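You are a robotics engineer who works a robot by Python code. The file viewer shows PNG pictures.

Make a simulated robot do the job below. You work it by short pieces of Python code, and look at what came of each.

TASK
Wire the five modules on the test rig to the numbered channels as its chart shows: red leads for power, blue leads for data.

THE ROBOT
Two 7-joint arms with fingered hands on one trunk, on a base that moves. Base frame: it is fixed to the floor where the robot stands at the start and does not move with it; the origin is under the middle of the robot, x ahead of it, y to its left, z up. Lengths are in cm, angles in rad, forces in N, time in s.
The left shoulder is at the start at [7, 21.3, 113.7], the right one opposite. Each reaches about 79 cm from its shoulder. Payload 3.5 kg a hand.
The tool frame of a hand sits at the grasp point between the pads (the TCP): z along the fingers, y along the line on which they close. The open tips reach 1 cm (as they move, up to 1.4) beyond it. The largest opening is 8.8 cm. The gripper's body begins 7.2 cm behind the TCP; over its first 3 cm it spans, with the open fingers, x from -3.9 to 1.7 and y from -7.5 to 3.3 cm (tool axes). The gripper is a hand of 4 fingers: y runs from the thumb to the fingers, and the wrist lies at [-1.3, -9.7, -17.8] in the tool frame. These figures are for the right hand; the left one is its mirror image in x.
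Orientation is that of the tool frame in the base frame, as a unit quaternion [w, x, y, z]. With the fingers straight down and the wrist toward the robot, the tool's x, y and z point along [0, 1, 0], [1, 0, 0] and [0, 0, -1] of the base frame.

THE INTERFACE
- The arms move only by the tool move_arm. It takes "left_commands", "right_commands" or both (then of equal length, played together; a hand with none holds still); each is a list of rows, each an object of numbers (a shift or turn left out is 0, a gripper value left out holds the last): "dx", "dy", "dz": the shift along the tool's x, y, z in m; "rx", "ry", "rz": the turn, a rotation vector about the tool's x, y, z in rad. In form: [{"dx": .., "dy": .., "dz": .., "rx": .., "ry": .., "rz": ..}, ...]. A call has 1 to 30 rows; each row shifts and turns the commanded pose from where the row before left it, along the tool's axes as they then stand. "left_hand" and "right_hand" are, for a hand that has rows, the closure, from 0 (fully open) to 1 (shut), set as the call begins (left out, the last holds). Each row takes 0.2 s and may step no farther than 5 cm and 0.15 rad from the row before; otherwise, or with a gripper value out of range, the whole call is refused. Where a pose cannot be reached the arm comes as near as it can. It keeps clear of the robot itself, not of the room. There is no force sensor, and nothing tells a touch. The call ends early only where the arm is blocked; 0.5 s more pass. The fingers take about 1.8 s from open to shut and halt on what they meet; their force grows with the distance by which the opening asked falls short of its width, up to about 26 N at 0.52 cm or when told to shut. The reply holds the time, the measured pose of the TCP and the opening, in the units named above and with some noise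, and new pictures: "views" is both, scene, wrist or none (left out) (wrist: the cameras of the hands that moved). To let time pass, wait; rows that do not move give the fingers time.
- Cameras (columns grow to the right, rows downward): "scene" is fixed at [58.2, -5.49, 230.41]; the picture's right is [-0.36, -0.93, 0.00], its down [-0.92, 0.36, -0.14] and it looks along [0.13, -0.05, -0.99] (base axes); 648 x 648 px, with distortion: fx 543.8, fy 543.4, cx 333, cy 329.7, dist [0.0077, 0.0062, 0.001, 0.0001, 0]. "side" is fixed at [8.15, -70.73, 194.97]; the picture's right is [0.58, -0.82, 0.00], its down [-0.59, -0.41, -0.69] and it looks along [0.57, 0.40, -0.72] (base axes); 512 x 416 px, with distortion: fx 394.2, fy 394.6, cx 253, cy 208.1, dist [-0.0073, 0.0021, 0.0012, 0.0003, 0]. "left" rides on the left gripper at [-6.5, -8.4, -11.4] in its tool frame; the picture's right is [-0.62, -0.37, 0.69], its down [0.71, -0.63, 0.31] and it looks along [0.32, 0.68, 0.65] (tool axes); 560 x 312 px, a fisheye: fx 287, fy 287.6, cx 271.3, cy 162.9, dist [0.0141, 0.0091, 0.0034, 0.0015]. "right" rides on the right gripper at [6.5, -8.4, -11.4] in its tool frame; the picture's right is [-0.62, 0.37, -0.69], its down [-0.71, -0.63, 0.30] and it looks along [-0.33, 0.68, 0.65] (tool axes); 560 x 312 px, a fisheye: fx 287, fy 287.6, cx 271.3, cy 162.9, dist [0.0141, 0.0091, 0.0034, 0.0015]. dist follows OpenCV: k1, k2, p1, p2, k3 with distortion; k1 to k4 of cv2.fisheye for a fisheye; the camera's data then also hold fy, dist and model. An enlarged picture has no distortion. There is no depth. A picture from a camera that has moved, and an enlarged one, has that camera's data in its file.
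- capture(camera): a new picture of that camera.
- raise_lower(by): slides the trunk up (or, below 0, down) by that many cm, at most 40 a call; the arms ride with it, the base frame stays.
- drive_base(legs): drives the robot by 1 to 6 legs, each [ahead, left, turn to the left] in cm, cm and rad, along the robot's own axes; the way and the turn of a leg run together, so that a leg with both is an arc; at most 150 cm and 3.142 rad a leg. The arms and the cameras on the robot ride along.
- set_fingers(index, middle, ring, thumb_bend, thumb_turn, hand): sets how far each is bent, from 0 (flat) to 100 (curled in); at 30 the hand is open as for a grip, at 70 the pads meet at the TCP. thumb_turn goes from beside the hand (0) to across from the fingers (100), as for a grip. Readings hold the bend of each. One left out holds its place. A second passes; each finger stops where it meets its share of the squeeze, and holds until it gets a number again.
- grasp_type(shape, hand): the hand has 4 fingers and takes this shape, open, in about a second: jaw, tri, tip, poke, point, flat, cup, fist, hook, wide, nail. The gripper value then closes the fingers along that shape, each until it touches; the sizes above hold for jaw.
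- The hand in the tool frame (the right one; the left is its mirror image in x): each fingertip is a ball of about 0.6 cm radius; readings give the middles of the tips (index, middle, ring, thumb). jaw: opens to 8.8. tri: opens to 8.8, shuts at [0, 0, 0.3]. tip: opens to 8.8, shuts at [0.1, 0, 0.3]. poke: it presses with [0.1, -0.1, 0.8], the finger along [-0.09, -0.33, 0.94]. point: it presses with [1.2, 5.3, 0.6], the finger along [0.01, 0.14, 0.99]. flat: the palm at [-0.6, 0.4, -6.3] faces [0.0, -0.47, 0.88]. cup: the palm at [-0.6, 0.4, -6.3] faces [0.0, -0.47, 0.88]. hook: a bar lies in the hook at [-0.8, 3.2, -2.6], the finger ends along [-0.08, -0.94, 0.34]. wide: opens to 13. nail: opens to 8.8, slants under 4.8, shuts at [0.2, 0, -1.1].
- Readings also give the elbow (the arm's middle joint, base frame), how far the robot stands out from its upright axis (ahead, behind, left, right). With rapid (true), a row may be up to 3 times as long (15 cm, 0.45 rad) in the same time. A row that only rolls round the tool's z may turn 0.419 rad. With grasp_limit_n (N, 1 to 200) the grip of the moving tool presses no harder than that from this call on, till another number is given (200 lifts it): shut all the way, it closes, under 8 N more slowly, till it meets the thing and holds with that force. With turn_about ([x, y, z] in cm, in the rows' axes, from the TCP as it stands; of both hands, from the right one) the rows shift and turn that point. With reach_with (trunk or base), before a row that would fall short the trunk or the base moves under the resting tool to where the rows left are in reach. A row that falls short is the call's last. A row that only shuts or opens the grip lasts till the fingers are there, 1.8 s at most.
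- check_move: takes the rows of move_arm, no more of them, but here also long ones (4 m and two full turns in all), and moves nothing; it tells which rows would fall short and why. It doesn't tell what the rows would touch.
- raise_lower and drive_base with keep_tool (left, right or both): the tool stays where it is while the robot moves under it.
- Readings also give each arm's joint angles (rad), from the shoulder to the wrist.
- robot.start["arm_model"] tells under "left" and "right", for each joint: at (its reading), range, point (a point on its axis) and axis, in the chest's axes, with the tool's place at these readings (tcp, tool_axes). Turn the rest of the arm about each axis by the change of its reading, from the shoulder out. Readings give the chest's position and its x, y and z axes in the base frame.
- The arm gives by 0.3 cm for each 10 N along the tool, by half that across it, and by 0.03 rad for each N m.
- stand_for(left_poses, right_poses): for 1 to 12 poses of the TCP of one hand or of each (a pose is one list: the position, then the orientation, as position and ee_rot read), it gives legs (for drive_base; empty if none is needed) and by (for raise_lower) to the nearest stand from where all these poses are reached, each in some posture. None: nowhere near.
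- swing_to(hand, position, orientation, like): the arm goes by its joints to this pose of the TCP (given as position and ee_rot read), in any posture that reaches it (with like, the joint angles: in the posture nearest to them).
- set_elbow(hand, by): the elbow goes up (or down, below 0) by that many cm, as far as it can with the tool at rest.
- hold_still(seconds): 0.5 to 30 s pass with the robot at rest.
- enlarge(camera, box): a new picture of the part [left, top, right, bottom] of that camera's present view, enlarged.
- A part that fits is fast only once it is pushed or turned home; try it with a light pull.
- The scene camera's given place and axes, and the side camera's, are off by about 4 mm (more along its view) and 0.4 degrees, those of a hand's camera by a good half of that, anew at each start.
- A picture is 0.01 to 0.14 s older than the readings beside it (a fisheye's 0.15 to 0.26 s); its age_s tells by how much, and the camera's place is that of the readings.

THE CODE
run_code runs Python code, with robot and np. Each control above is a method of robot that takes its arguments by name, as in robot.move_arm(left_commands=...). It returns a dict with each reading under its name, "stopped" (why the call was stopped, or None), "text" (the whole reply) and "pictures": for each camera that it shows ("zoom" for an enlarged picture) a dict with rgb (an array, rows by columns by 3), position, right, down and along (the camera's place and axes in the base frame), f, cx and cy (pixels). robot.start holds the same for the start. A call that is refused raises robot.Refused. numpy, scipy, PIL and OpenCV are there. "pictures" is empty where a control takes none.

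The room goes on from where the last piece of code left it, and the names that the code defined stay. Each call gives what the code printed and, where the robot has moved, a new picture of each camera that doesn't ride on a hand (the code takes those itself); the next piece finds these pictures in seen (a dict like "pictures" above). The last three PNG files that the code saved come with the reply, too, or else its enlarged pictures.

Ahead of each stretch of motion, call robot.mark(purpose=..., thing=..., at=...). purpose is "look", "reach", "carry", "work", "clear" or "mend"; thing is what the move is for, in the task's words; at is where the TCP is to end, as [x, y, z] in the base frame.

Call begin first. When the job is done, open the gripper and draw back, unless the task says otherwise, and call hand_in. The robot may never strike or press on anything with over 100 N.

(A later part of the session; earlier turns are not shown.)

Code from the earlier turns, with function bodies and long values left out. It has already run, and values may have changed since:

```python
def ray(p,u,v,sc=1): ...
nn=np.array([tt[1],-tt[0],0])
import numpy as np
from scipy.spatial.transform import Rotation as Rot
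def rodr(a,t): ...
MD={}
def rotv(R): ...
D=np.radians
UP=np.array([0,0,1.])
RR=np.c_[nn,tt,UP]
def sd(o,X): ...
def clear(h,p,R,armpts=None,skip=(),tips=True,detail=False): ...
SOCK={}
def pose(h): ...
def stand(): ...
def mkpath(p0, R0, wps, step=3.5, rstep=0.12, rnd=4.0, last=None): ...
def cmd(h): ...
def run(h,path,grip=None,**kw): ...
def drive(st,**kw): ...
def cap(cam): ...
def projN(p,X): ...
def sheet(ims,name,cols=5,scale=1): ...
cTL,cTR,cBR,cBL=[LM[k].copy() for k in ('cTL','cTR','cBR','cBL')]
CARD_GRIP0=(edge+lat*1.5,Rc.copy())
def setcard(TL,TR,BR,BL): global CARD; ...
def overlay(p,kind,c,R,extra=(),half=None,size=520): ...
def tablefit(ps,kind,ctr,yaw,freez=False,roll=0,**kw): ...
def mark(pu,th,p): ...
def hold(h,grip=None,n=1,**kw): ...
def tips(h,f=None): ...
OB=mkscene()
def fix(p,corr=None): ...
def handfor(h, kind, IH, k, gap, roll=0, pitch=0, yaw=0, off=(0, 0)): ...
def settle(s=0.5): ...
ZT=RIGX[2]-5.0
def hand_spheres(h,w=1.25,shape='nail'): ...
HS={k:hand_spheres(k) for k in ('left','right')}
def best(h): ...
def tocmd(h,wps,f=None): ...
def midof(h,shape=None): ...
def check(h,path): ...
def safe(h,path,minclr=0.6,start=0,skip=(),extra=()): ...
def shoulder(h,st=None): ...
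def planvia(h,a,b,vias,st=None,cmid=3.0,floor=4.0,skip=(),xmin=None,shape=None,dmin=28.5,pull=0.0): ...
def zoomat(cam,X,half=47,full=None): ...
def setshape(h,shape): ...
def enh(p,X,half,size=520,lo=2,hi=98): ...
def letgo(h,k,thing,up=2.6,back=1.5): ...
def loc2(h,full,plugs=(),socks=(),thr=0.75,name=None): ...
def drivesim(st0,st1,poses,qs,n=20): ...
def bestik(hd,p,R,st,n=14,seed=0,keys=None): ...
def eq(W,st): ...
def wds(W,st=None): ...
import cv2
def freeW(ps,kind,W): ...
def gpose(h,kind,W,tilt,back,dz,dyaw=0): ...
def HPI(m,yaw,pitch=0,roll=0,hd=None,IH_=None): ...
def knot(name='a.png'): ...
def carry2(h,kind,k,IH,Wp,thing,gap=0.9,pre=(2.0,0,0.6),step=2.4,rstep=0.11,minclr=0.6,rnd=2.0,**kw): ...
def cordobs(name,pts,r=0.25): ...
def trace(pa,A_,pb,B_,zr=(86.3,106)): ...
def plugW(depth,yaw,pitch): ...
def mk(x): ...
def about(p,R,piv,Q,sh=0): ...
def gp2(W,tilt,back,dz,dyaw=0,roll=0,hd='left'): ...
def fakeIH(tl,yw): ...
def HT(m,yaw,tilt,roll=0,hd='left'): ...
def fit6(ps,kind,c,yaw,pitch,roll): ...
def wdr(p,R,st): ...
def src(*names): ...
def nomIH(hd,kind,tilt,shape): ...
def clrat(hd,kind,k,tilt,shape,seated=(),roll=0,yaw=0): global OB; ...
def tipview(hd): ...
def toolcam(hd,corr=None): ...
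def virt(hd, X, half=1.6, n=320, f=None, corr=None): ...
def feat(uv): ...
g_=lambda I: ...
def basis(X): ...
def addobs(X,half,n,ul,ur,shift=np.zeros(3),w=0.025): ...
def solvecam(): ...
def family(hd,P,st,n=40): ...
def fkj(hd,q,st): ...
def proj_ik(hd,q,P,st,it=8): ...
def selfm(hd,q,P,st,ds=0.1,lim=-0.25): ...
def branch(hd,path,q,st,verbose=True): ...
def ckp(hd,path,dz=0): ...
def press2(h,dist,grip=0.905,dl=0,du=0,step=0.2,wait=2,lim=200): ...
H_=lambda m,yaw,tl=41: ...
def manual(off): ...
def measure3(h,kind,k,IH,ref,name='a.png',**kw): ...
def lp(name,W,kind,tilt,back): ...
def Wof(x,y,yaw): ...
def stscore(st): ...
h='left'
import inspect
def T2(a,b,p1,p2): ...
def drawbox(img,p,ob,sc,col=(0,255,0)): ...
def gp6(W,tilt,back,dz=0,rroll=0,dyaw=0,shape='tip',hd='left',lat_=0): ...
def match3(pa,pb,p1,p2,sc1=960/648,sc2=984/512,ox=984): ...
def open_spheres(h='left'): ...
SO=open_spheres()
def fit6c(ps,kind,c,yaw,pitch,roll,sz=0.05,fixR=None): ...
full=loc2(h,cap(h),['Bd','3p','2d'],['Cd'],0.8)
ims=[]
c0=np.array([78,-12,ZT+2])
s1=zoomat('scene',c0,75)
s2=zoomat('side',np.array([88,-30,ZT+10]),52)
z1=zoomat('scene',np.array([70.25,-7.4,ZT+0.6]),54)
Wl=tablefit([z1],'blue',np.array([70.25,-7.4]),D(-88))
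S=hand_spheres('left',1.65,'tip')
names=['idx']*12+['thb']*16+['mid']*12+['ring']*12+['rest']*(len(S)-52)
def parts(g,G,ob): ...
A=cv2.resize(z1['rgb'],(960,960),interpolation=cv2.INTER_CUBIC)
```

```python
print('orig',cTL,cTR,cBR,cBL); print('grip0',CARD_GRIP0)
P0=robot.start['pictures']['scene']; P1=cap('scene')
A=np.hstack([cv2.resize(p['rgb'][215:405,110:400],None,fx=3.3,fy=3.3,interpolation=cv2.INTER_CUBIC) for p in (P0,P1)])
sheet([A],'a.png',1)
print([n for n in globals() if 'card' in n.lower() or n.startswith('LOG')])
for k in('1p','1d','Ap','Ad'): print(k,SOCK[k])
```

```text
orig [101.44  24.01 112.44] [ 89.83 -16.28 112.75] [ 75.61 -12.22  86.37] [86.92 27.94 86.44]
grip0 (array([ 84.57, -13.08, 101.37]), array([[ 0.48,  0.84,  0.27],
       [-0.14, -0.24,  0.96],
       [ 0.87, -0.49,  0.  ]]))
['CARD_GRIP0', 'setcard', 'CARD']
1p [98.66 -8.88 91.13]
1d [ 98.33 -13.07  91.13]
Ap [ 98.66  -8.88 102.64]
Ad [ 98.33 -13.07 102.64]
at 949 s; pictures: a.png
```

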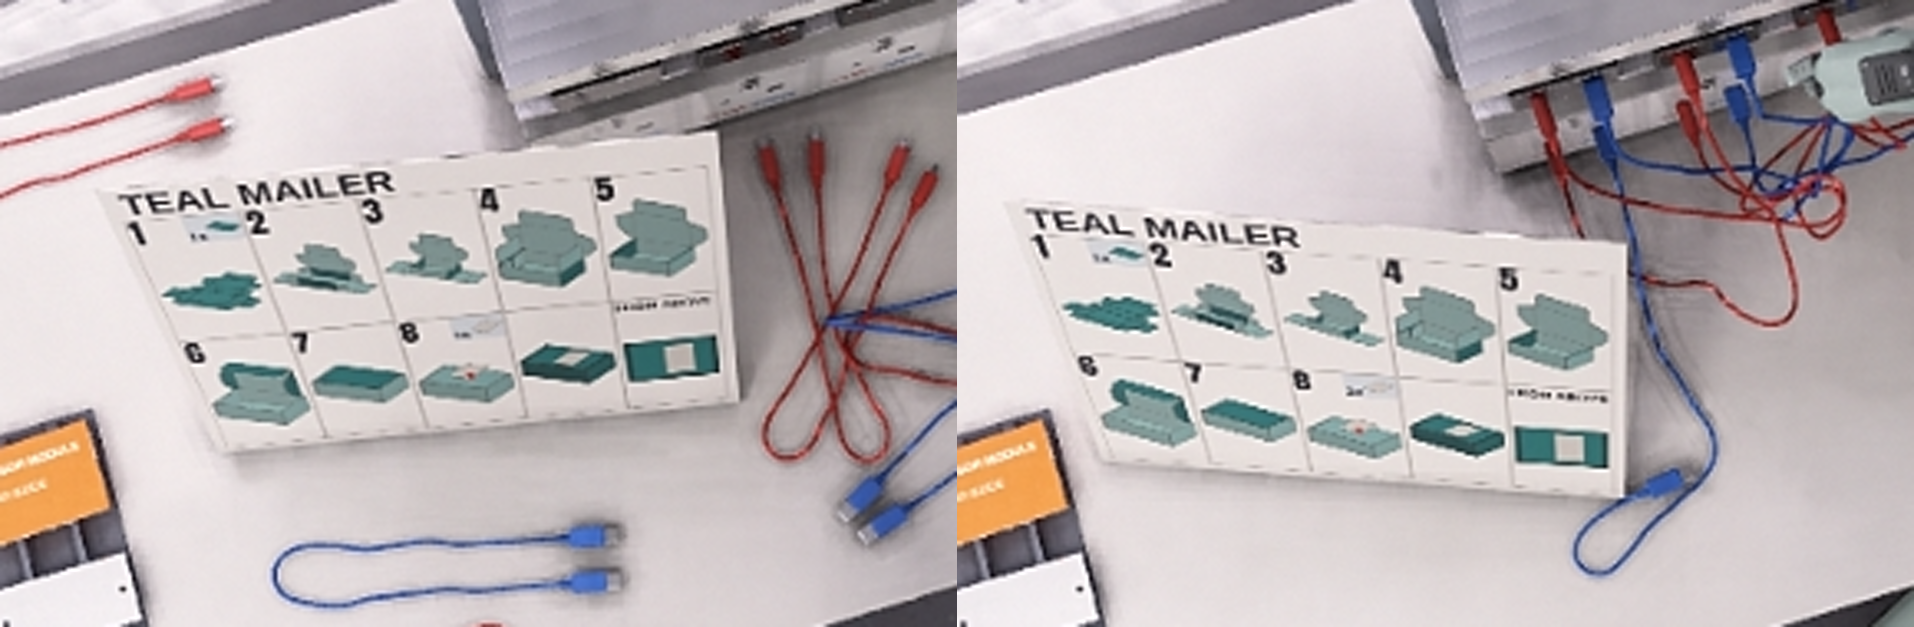

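```python
def cardzoom(pts,name='a.png'):
    ims=[];Z=[]
    for X in pts:
        p=zoomat('scene',np.array(X),54); I,A=enh(p,np.array(X),2.5,400); cv2.drawMarker(I,(200,200),(255,0,0),cv2.MARKER_CROSS,14,1); ims.append(I); Z.append((p,A,X[2]))
    sheet(ims,name,4); return Z
def cardpt(Z,u,v):
    p,A,z=Z; uv=(np.array([u,v])-A[:,2])/A[0,0]; o,d=ray(fix(p),*uv); return o+d*(z-o[2])/d[2]
CZ=cardzoom([CARD[k] for k in('TL','TR','BR','BL')])
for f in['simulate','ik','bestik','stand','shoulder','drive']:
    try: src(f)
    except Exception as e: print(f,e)
```

```text
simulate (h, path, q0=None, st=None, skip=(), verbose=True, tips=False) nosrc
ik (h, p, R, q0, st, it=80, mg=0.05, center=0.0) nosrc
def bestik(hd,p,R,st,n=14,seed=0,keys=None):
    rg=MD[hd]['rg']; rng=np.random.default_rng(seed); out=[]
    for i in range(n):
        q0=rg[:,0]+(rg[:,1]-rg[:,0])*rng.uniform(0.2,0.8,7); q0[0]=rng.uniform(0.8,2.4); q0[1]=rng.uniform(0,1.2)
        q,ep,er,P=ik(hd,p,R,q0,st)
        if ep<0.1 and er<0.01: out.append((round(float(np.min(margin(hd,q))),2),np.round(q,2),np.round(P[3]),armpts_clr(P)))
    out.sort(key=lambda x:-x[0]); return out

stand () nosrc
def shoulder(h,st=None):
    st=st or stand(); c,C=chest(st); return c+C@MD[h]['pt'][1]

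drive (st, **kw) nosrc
at 949 s; pictures: a.png
```

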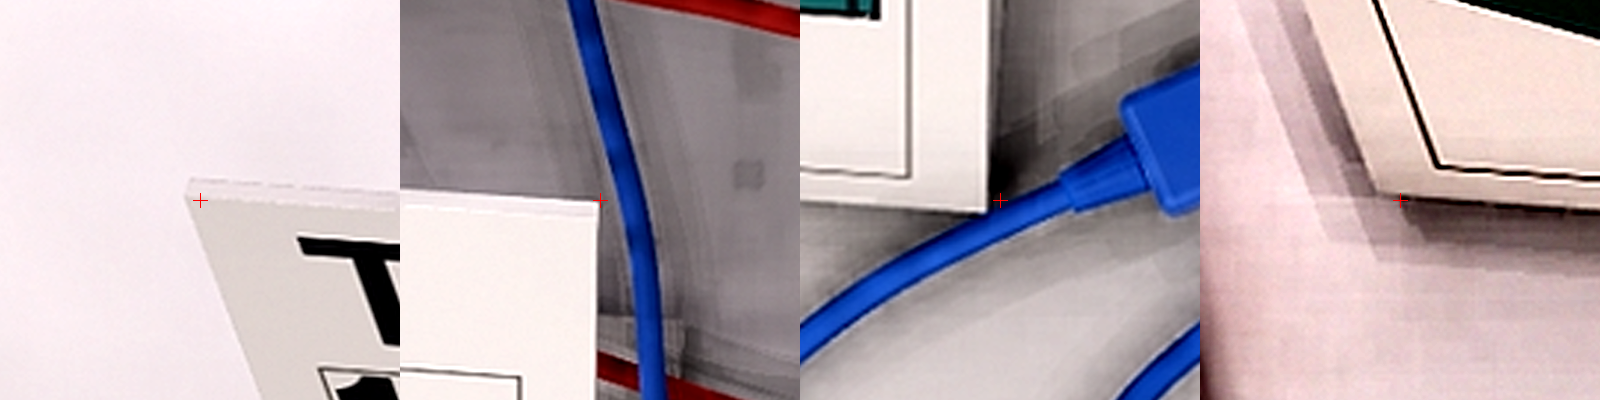

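```python
cur={k:CARD[k].copy() for k in('TL','TR','BR','BL')}; org=dict(TL=cTL,TR=cTR,BR=cBR,BL=cBL)
def cardat(f): return {k:cur[k]*(1-f)+np.array(org[k])*f for k in cur}
def cardgrip(C,s=16,dep=2.0,phi=0):
    la=C['BL']-C['BR']; la[2]=0; la/=np.linalg.norm(la); uc=C['TR']-C['BR']; uc-=la*(uc@la); uc/=np.linalg.norm(uc); nb=np.cross(la,uc)
    R=np.c_[uc,nb,la]@rodr(np.array([0,1.,0]),D(-phi)); m=C['BR']+uc*s+la*dep
    return m-R@midof('left','tip'),R
print(cardgrip(org,17.2,2.3)); print(np.linalg.det(cardgrip(cur)[1]))
cordobs('R3',[[93,-30.5,102.5],[90.5,-30.5,101.5],[87,-31.5,97],[85,-32,93]],0.4)
HS['left']=hand_spheres('left',2.4,'tip')
for s in(12,14,17):
    for phi in(10,0,-10,-20):
        a_=cardgrip(cur,s,2.0,phi); e_=cardgrip(cardat(0.72),s,2.0,phi); pre=(a_[0]-a_[1][:,2]*4,a_[1]); post=(e_[0]-e_[1][:,2]*4,e_[1])
        print(s,phi,np.round(a_[0],1),'z',np.round(a_[1][:,2],2),wds([pre,a_,e_,post]),[min(((k,v) for k,v in clear('left',*x,detail=True,skip=('card','support')).items()),key=lambda t:t[1],default=None) for x in(pre,a_,e_,post)])
```

```text
(array([ 84.28, -12.56, 101.41]), array([[ 0.47,  0.84,  0.27],
       [-0.13, -0.24,  0.96],
       [ 0.87, -0.49,  0.  ]]))
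0.9999999999999999
12 10 [76.5 -5.2 96.9] z [ 0.34  0.93 -0.15] [26.0, 28.0, 31.0, 30.0] [('cordR4_6', 5.3), None, ('cordR1_0', 3.1), ('cordR4_4', 2.1)]
12 0 [76.5 -5.2 96.8] z [0.43 0.9  0.  ] [28.0, 29.0, 32.0, 31.0] [('cordR4_6', 5.1), None, ('cordR4_6', 2.9), ('cordR4_5', 0.9)]
12 -10 [76.5 -5.2 96.8] z [0.5  0.85 0.15] [31.0, 31.0, 33.0, 33.0] [('cordR4_6', 5.2), None, ('cordR4_6', 2.1), ('cordR4_6', -0.2)]
12 -20 [76.5 -5.2 96.7] z [0.56 0.78 0.3 ] [33.0, 34.0, 35.0, 35.0] [('table', 3.6), ('table', 4.8), ('cordR4_6', 1.8), ('cordR4_6', -0.8)]
14 10 [77.4 -5.7 98.6] z [ 0.34  0.93 -0.15] [25.0, 27.0, 30.0, 29.0] [None, None, ('cordR1_0', 2.9), ('cordR1_0', 1.7)]
14 0 [77.4 -5.7 98.6] z [0.43 0.9  0.  ] [27.0, 28.0, 31.0, 30.0] [('cordR4_6', 5.4), None, ('cordR1_0', 3.1), ('cordR4_4', 2.1)]
14 -10 [77.4 -5.6 98.5] z [0.5  0.85 0.15] [29.0, 30.0, 32.0, 32.0] [('cordR4_6', 5.2), None, ('cordR1_0', 3.0), ('cordR4_5', 1.0)]
14 -20 [77.4 -5.6 98.5] z [0.56 0.78 0.3 ] [32.0, 32.0, 34.0, 34.0] [('cordR4_6', 5.2), None, ('cordR4_6', 2.8), ('cordR4_6', 0.0)]
17 10 [ 78.8  -6.3 101.2] z [ 0.34  0.93 -0.15] [24.0, 26.0, 29.0, 29.0] [None, None, ('cordR1_0', 2.0), ('cordR1_0', 1.8)]
17 0 [ 78.8  -6.3 101.2] z [0.43 0.9  0.  ] [25.0, 27.0, 30.0, 29.0] [None, None, ('cordR1_0', 2.2), ('cordR1_0', 1.4)]
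17 -10 [ 78.7  -6.3 101.1] z [0.5  0.85 0.15] [27.0, 28.0, 31.0, 31.0] [('cordR4_6', 5.9), None, ('cordR1_0', 2.4), ('cordR1_0', 1.5)]
17 -20 [ 78.7  -6.3 101.1] z [0.56 0.78 0.3 ] [30.0, 30.0, 32.0, 32.0] [('cordR4_6', 5.6), None, ('cordR1_0', 2.7), ('cordR4_5', 2.1)]
at 949 s; pictures: none, as the robot has not moved
```

```python
def slerpW(a,b,t,off=(0,0,0)): return (a[0]*(1-t)+b[0]*t+np.array(off),a[1]@Rot.from_rotvec(t*rotv(a[1].T@b[1])).as_matrix())
Pc=cardgrip(cur,13.5,2.0,-4); pre=(Pc[0]-Pc[1][:,2]*4.2,Pc[1])
a=best(h); v0=(a[0]+np.array([-1.5,0.3,1.2]),a[1]); print('angle',np.degrees(np.linalg.norm(rotv(a[1].T@pre[1]))))
vias=[slerpW(v0,pre,0.25,(1,0,2)),slerpW(v0,pre,0.5,(1,0,2)),slerpW(v0,pre,0.75,(1,-0.5,1.5))]
Wp=planvia(h,v0,pre,vias,shape='tip',cmid=2.5,dmin=28.0)
path=mkpath(*cmd(h),tocmd(h,[v0]+Wp+[pre]),step=3.0,rstep=0.13,rnd=2.0); print(len(path),wds(path))
print([min(clear(h,*p_,detail=True).items(),key=lambda t:t[1]) for p_ in path])
Pe=cardgrip(cardat(0.72),13.5,2.0,-4)
try: safe(h,path,minclr=0.3,extra=tocmd(h,[Pc,Pe]))
except Exception as e: print(e)
```

```text
angle 167.760782866906
plan: len 65 min clr-need -0.0 wrist dist 28.0..38.2
[array([ 87.89, -25.09, 104.31]), array([ 83.89, -19.5 , 102.59]), array([ 80.15, -14.51, 100.52])]
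25 [39.0, 38.0, 38.0, 38.0, 37.0, 37.0, 36.0, 36.0, 35.0, 34.0, 34.0, 33.0, 32.0, 32.0, 31.0, 31.0, 30.0, 30.0, 29.0, 29.0, 29.0, 28.0, 28.0, 28.0, 28.0]
[('plugCp', 1.7), ('cordR3_0', 1.6), ('cordR3_0', 1.6), ('cordR3_0', 1.7), ('cordB2_0', 2.0), ('cordB2_0', 2.2), ('cordB2_0', 2.3), ('cordB2_0', 2.6), ('cordB2_0', 3.1), ('cordR4_1', 3.1), ('cordR4_1', 3.1), ('cordR4_1', 3.3), ('cordR4_1', 3.4), ('cordR1_0', 3.4), ('cordR1_0', 3.2), ('cordR1_0', 2.9), ('cordR1_0', 2.8), ('cordR1_0', 2.6), ('cordR1_0', 2.8), ('cordR1_0', 3.6), ('card', 3.3), ('card', 2.8), ('card', 2.5), ('card', 2.5), ('card', 2.5)]
left 25 rows; worst clr (2.61, 'cordR1_0', 17) min margin 0.09 max err 0.00 q [ 1.05 -0.31 -0.4   2.31  1.33  0.39  0.73] elbow [ 61.09 -45.39 111.25]
every row is in reach
at 949 s; pictures: scene, side
```

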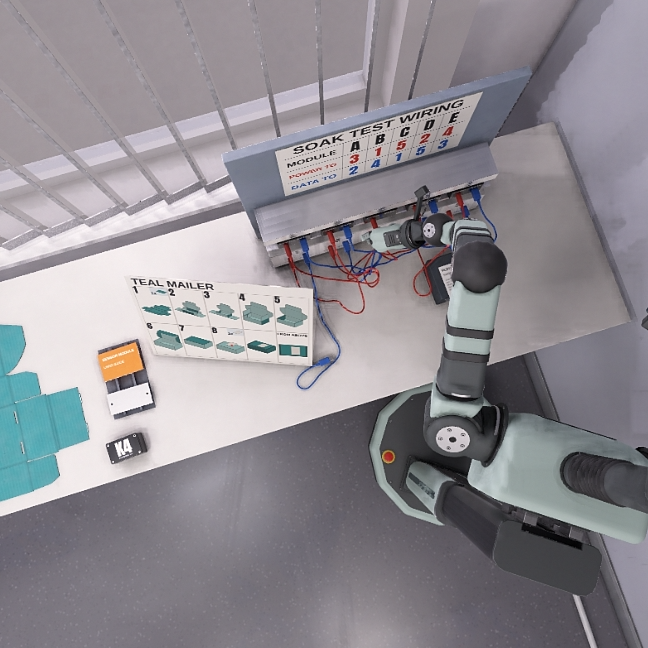

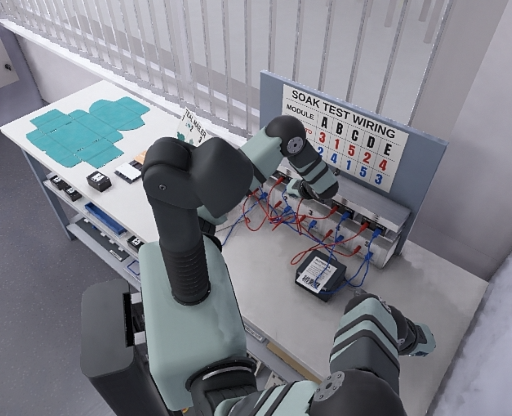

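```python
st0=stand(); print(st0, shoulder('left'), shoulder('right'))
print({k:v for k,v in robot.start.items() if k in('stands_out','reach_out','extent')}, [k for k in robot.start.keys()])
print(MD['left']['rg'])
def withcard(C):
    setcard(C['TL'],C['TR'],C['BR'],C['BL'])
gP=gp6(Wl,36,2.1,0.03); hov=(gP[0]+UP*2.3,gP[1])
IHn=nomIH('left','blue',36,'tip'); tC=handfor('left','blue',IHn,'Cd',0.9)
for dx_,dy_ in[(0,0),(-7,0),(-7,5),(-10,8)]:
    st=np.array(st0,float)+np.array([dx_,dy_,0,0]); print('stand',dx_,dy_)
    for nm,P_ in[('pre',pre),('pinch',Pc),('end',Pe),('plug',gP),('Cd',tC)]:
        r=bestik('left',*P_,st,n=8); print('  ',nm,wds([P_],st),r[0][:3] if r else None)
```

```text
(28.88, -36.75, -0.679, 127.72) [ 47.86 -24.58 127.74] [ 21.12 -57.72 127.77]
{} ['stopped', 'text', 'time', 'left_position', 'left_ee_rot', 'left_opening', 'left_shape', 'left_bend', 'left_fingertips', 'left_joint angles', 'left_elbow', 'right_position', 'right_ee_rot', 'right_opening', 'right_shape', 'right_bend', 'right_fingertips', 'right_joint angles', 'right_elbow', 'trunk travel left (down, up)', 'robot x, y, heading', 'stands out', 'chest position', 'chest axes', 'pictures', 'arm_model']
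[[-1.15  2.97]
 [-0.4   2.57]
 [-2.57  2.57]
 [ 0.03  2.51]
 [-1.47  1.47]
 [-2.01  2.01]
 [-3.    3.  ]]
stand 0 0
Traceback (most recent call last):
  File "code454", line 11, in <module>
    r=bestik('left',*P_,st,n=8); print('  ',nm,wds([P_],st),r[0][:3] if r else None)
                                               ~~~^^^^^^^^^
  File "code204", line 3, in wds
    def wds(W,st=None): return [round(float(np.linalg.norm(p+R@WR-shoulder('left',st))),0) for p,R in W]
                                                                  ~~~~~~~~^^^^^^^^^^^
  File "code69", line 9, in shoulder
    st=st or stand(); c,C=chest(st); return c+C@MD[h]['pt'][1]
       ^^^^^^^^^^^^^
ValueError: The truth value of an array with more than one element is ambiguous. Use a.any() or a.all()
at 949 s; pictures: none, as the robot has not moved
```

```python
for dx_,dy_ in[(0,0),(-7,0),(-7,5),(-10,8)]:
    st=tuple(np.array(st0,float)+np.array([dx_,dy_,0,0])); print('stand',dx_,dy_)
    for nm,P_ in[('pre',pre),('pinch',Pc),('end',Pe),('plug',gP),('Cd',tC)]:
        r=bestik('left',*P_,st,n=8); print('  ',nm,wds([P_],st),r[0][:3] if r else None)
r=robot.capture(camera='scene'); print({k:r[k] for k in r if k in('trunk travel left (down, up)','stands out')})
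```

```text
stand 0 0
   pre [28.0] (0.1, array([ 1.04, -0.3 , -0.4 ,  2.32,  1.34,  0.4 ,  0.75]), array([ 61., -45., 111.]))
   pinch [29.0] (0.12, array([ 0.92, -0.28, -0.6 ,  2.27,  1.2 ,  0.5 ,  0.79]), array([ 61., -43., 108.]))
   end [32.0] (0.16, array([ 1.32, -0.24, -0.45,  2.18,  1.06,  0.39,  0.29]), array([ 66., -46., 118.]))
   plug [42.0] (0.31, array([ 1.45,  2.25,  0.39,  1.76, -0.46, -0.35, -1.16]), array([ 49.,   5., 127.]))
   Cd [39.0] (0.44, array([ 2.14,  0.04,  0.04,  1.85,  0.93, -0.12,  2.17]), array([ 69., -40., 141.]))
stand -7 0
   pre [32.0] (0.15, array([ 1.27, -0.08, -0.39,  2.15,  1.31,  0.57,  0.37]), array([ 61., -43., 117.]))
   pinch [33.0] (0.26, array([ 2.09,  1.61,  0.18,  2.11,  0.95,  1.74, -1.88]), array([ 60.,  -2., 125.]))
   end [36.0] (0.32, array([ 1.45, -0.08, -0.48,  1.97,  0.97,  0.43, -0.05]), array([ 63., -44., 122.]))
   plug [44.0] (0.43, array([ 1.52,  2.14,  0.47,  1.64, -0.37, -0.34, -1.04]), array([ 45.,   5., 126.]))
   Cd [45.0] (0.52, array([ 2.04,  0.12, -0.01,  1.54,  0.92, -0.18,  1.94]), array([ 64., -39., 139.]))
stand -7 5
   pre [32.0] (0.15, array([ 1.35, -0.25, -0.37,  2.16,  1.2 ,  0.43,  0.27]), array([ 58., -42., 119.]))
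   pinch [33.0] (0.25, array([ 1.31, -0.15, -0.46,  2.12,  1.16,  0.55,  0.26]), array([ 61., -39., 118.]))
   end [37.0] (0.3, array([ 1.54, -0.1 , -0.33,  1.94,  1.07,  0.34, -0.14]), array([ 62., -40., 124.]))
   plug [41.0] (0.53, array([ 1.45,  2.03,  0.45,  1.78, -0.48, -0.15, -1.02]), array([ 48.,   9., 127.]))
   Cd [47.0] (0.42, array([ 1.98,  0.02,  0.02,  1.38,  0.96, -0.31,  1.92]), array([ 63., -37., 137.]))
stand -10 8
   pre [34.0] (0.17, array([ 1.5 , -0.11, -0.21,  2.05,  1.29,  0.44,  0.02]), array([ 59., -37., 123.]))
   pinch [35.0] (0.15, array([ 1.5 ,  0.05, -0.24,  2.01,  1.31,  0.59, -0.04]), array([ 62., -33., 123.]))
   end [39.0] (0.34, array([ 1.61, -0.03, -0.24,  1.8 ,  1.12,  0.31, -0.34]), array([ 61., -35., 126.]))
   plug [41.0] (0.66, array([ 1.41,  1.9 ,  0.48,  1.79, -0.51, -0.05, -0.94]), array([ 49.,  11., 126.]))
   Cd [51.0] (0.38, array([ 1.85, -0.02, -0.02,  1.09,  0.97, -0.45,  1.81]), array([ 60., -35., 133.]))
{}
at 949 s; pictures: none, as the robot has not moved
```

```python
import dis
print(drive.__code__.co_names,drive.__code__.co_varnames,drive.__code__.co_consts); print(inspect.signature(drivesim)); 
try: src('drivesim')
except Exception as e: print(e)
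stE=(st0[0]-7,st0[1]+5,st0[2],st0[3])
a=best(h); HS['left']=hand_spheres('left',1.6,'nail')
for t_ in np.linspace(0,1,6): print(t_,min(clear(h,a[0]+np.array([-7,5,0])*t_,a[1],detail=True).items(),key=lambda t:t[1]))
print(pose('right'))
```

```text
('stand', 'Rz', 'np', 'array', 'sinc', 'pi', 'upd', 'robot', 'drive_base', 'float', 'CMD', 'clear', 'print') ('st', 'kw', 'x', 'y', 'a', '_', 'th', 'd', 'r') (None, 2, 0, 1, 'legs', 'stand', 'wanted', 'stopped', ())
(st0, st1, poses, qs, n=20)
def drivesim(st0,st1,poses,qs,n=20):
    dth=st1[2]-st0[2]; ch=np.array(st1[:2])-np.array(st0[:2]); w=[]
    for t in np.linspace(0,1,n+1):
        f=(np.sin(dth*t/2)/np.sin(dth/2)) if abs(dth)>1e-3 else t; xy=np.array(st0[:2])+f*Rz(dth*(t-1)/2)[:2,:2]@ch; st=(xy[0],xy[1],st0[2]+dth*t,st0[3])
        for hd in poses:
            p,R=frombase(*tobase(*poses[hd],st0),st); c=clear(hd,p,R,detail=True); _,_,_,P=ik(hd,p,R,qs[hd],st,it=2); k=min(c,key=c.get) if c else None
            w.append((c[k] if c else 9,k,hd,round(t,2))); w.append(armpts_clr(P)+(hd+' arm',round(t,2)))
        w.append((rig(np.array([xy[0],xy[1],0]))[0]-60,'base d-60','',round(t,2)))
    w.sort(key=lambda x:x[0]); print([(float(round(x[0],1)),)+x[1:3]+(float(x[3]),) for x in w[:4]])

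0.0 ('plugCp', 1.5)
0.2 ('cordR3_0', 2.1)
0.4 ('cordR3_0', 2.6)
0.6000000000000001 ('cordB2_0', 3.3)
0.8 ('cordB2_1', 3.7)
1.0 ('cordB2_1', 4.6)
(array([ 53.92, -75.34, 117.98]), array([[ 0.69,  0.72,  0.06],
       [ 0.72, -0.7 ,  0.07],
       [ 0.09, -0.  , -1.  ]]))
at 949 s; pictures: none, as the robot has not moved
```

```python
mark('reach','card stand, to put it back',a[0]+np.array([-7,5,0]))
drive(stE); settle()
a=best(h); print(a[0],stand(),shoulder('left'))
HS['left']=hand_spheres('left',2.4,'tip')
Pc=cardgrip(cur,13.5,2.0,3); pre=(Pc[0]-Pc[1][:,2]*4.2,Pc[1]); Pe=cardgrip(cardat(0.72),13.5,2.0,3)
vias=[slerpW(a,pre,0.25,(0,0,1)),slerpW(a,pre,0.5,(0,0,1.5)),slerpW(a,pre,0.75,(0,-0.5,1))]
Wp=planvia(h,a,pre,vias,shape='tip',cmid=3.0,dmin=29.5)
path=mkpath(*cmd(h),tocmd(h,Wp+[pre]),step=3.0,rstep=0.14,rnd=2.0); print(len(path),wds(path))
HS['left']=SO; print([min(clear(h,*p_,detail=True).items(),key=lambda t:t[1],default=None) for p_ in path])
try: safe(h,path,minclr=0.3,extra=tocmd(h,[Pc,Pe]))
except Exception as e: print(e)
print('open here',{k:v for k,v in clear(h,*a,detail=True).items() if v<4})
```

```text
stand [ 21.87 -31.78  -0.68 127.65] wanted [ 21.88 -31.75  -0.68 127.72] None
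[ 86.05 -25.3  104.05] (21.91, -31.8, -0.679, 127.55) [ 40.89 -19.63 127.57]
plan: len 56 min clr-need 1.3 wrist dist 30.5..39.8
[array([ 83.2 , -21.12, 103.03]), array([ 80.42, -16.75, 101.74]), array([ 77.94, -12.9 , 100.2 ])]
22 [40.0, 40.0, 39.0, 39.0, 38.0, 38.0, 38.0, 37.0, 36.0, 36.0, 35.0, 35.0, 34.0, 34.0, 33.0, 32.0, 32.0, 32.0, 31.0, 31.0, 31.0, 30.0]
[('cordR4_1', 3.8), ('cordR4_1', 4.0), ('cordR4_1', 4.3), ('cordR1_3', 4.3), ('cordR1_2', 4.6), ('cordR1_1', 4.8), ('cordR1_0', 4.8), ('cordR1_0', 4.5), ('cordR1_0', 4.3), ('cordR1_0', 4.1), ('cordR1_0', 3.9), ('cordR1_0', 3.8), ('cordR1_0', 3.7), ('cordR1_0', 3.8), ('cordR1_0', 3.9), ('cordR1_0', 4.2), ('cordR1_0', 4.7), ('card', 5.0), ('card', 4.9), ('card', 4.7), ('card', 4.4), ('card', 4.3)]
left 22 rows; worst clr (3.99, 'cordR1_0', 14) min margin 0.27 max err 0.00 q [ 1.53 -0.13 -0.28  2.22  1.18  0.52  0.18] elbow [ 61.66 -40.42 123.56]
every row is in reach
open here {'cordR4_1': 3.6, 'cordR4_2': 3.8}
at 951 s; pictures: scene, side
```

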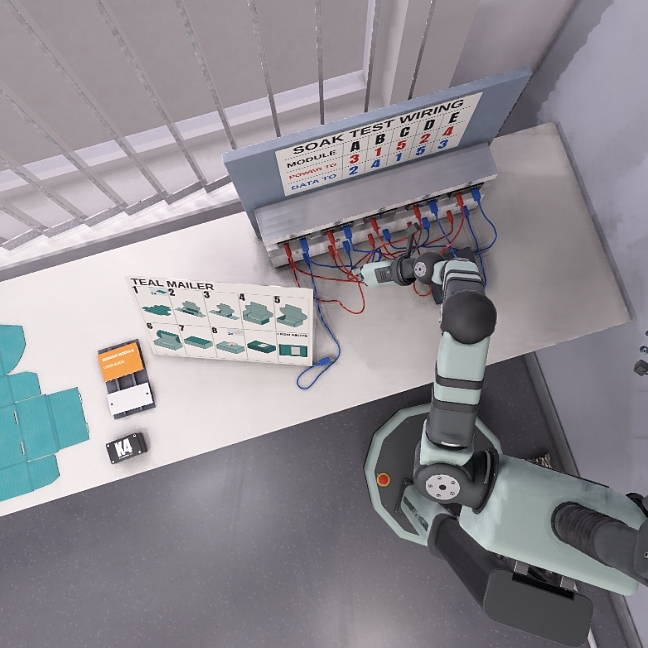

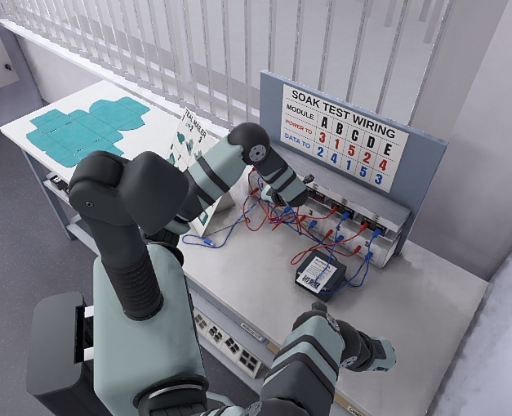

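```python
mark('reach','card stand, to put it back',Pc[0])
setshape(h,'tip'); HS['left']=hand_spheres('left',2.4,'tip')
run(h,path,grip=0.6,grasp_limit_n=15); settle()
full=cap(h); ti=tips(h,full); C=cur; la=Pc[1][:,2]; _,Rc0=cardgrip(cur,13.5,2.0,0); print('tips in card frame (up, back, in)',[Rc0.T@(t-cur['BR']) for t in ti])
I=cv2.resize(full['rgb'],(1120,624),interpolation=cv2.INTER_CUBIC)
E=np.array([cur['BR']*(1-t_)+cur['TR']*t_ for t_ in np.linspace(0,1,40)]); uv=(projN(fix(full),E)+0.5)*2-0.5
for u in uv: cv2.circle(I,(int(u[0]),int(u[1])),2,(0,255,0),-1)
sheet([I,zoomat('scene',Pc[0],54)['rgb']],'a.png',1)
```

```text
left t=957.5 at [75.38 -9.35 98.26] err [-0.07 -0.03 -0.14] rot err deg [ 0.25 -0.02 -0.3 ] open 3.62
tips in card frame (up, back, in) [array([13.88,  2.6 , -2.14]), array([13.84, -2.23, -2.19])]
at 958 s; pictures: scene, side, a.png
```

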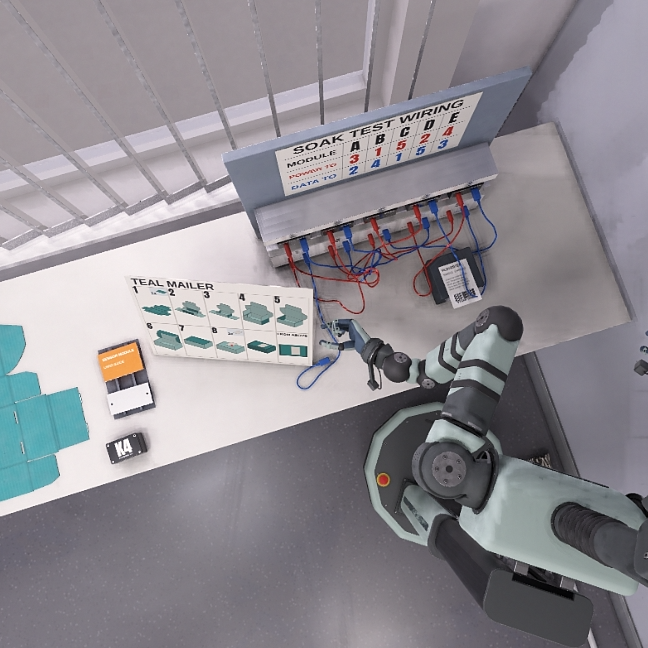

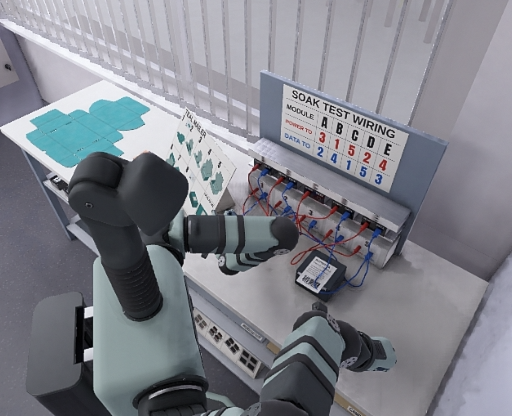

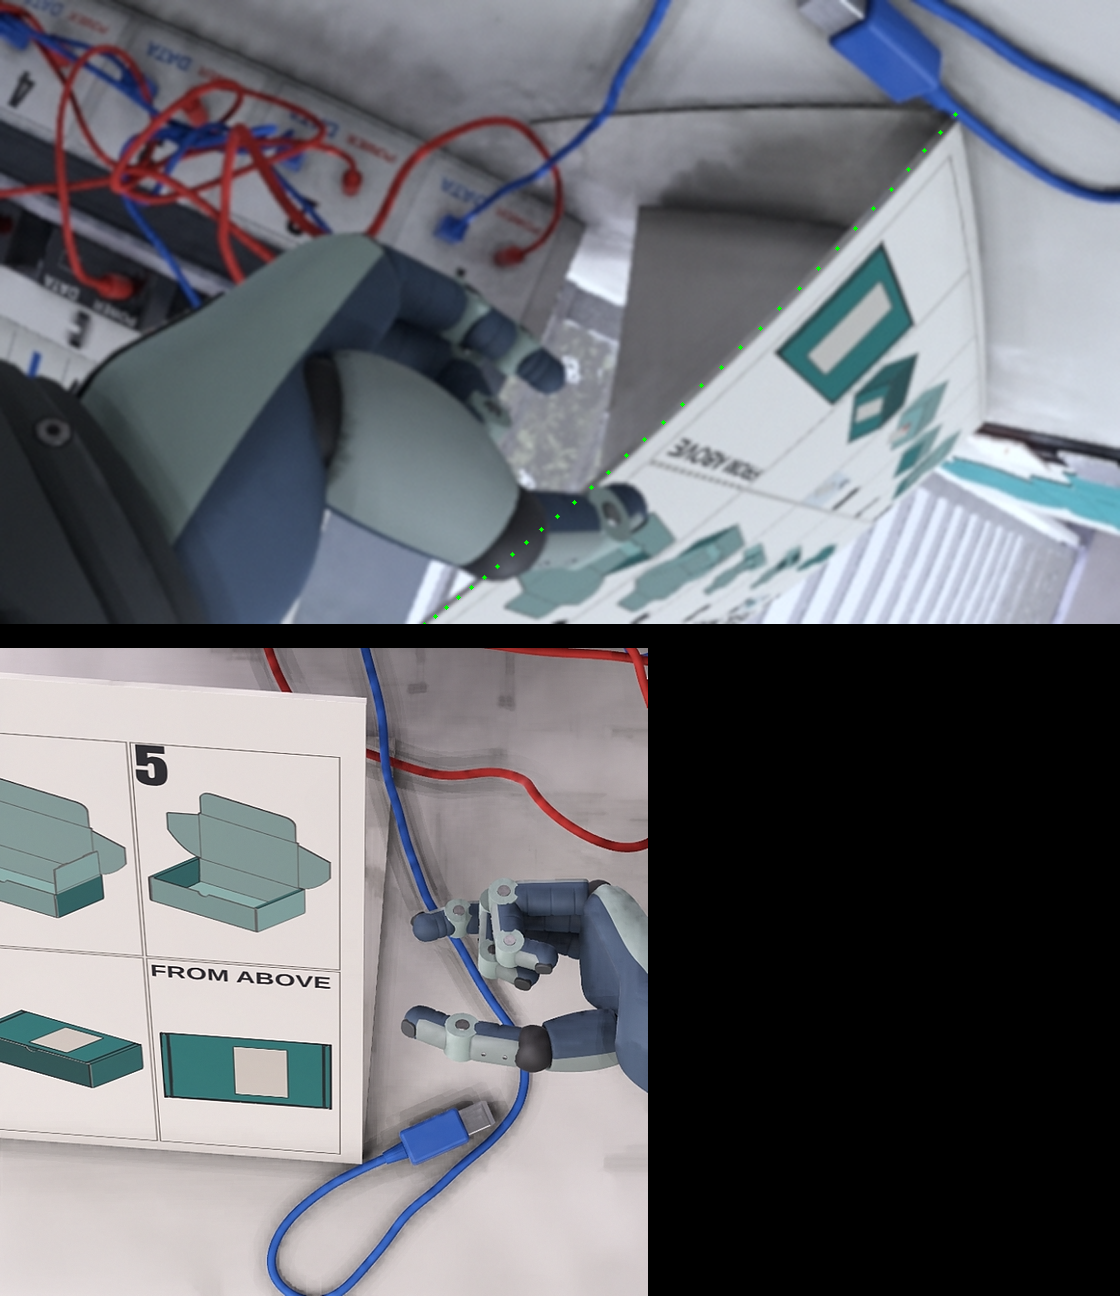

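```python
Pc=cardgrip(cur,13.5,1.85,3); Pc=(Pc[0]-Pc[1][:,1]*0.05,Pc[1]); Pe=cardgrip(cardat(0.72),13.5,1.85,3); print(Pc[0],Pe[0])
W_=tocmd(h,[Pc]); run(h,mkpath(*cmd(h),W_,step=1.2),grip=0.7); hold(h,1.0,grasp_limit_n=25); r=settle()
p0,R0=cmd(h); d_=Pe[0]-Pc[0]; d_[2]=0; dR=Pe[1]@Pc[1].T
def rz(t): return Rot.from_rotvec(t*rotv(dR)).as_matrix()@R0
path=mkpath(p0,R0,[(p0+np.array([1.5,-0.9,0]),rz(0.3)),(p0+d_,rz(1))],step=0.7,rnd=0.8); print(len(path)); t=check(h,path); print(t)
full=cap(h); sheet([cv2.resize(full['rgb'],(1120,624),interpolation=cv2.INTER_CUBIC),zoomat('scene',Pc[0],54)['rgb']],'a.png',1); print(tips(h,full))
```

```text
[77.1  -5.67 98.17] [ 80.95 -10.59  98.19]
left t=959.2 at [77.04 -5.7  98.19] err [ 0.03 -0.1  -0.09] rot err deg [-0.05  0.01 -0.32] open 2.53
open 0.0 tips [-0.15, 0.19, 0.22] [-0.03, -0.69, 0.21] None
11
every row is in reach
[array([77.21, -5.66, 98.06]), array([76.57, -5.35, 98.6 ])]
at 961 s; pictures: scene, side, a.png
```

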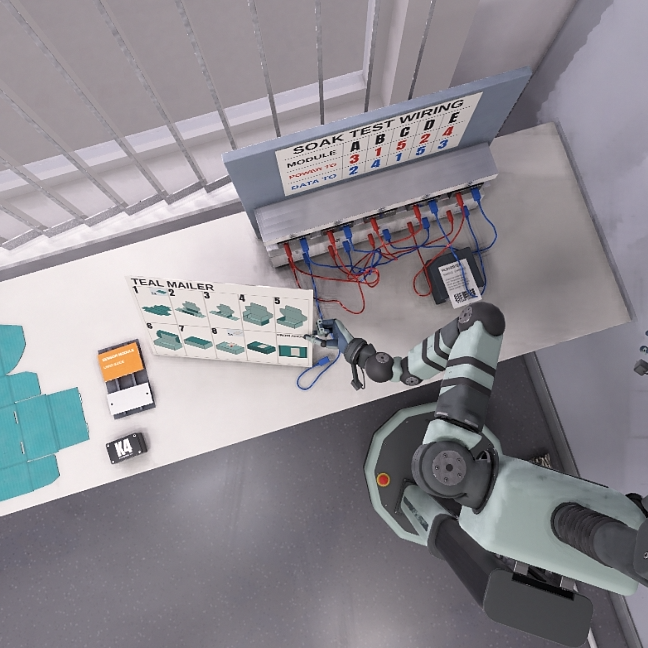

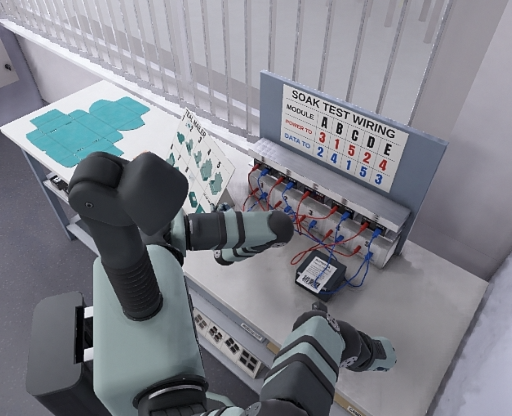

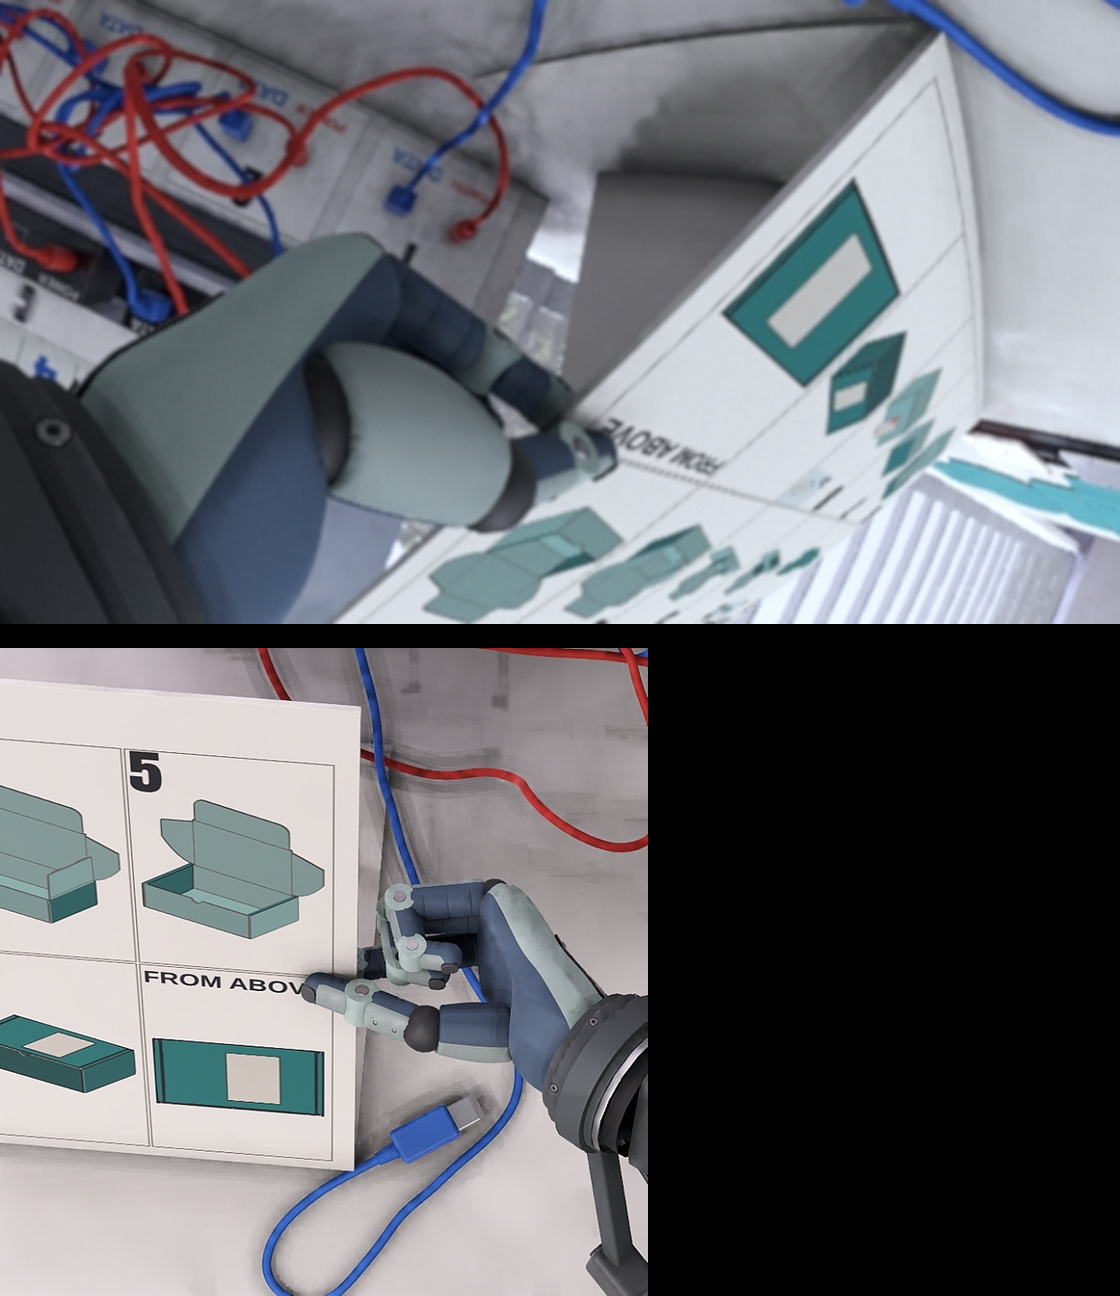

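```python
mark('carry','card stand back to its place',Pe[0])
path=mkpath(p0,R0,[(p0+np.array([1.8,-0.9,0]),rz(0.3)),(p0+d_+np.array([0.2,-0.1,0]),rz(1))],step=0.7,rnd=0.8)
run(h,path); settle()
Cn=cardat(0.72); CZ=cardzoom([Cn[k] for k in('TL','TR','BR','BL')],'b.png')
full=cap(h); sheet([cv2.resize(full['rgb'],(1120,624),interpolation=cv2.INTER_CUBIC),zoomat('scene',np.array([81,-12,90]),65)['rgb']],'a.png',1)
```

```text
left t=964.1 at [ 81.05 -10.69  98.24] err [-0.01 -0.07 -0.04] rot err deg [-0.12 -0.07 -0.33] open 0.0
at 965 s; pictures: scene, side, b.png, a.png
```

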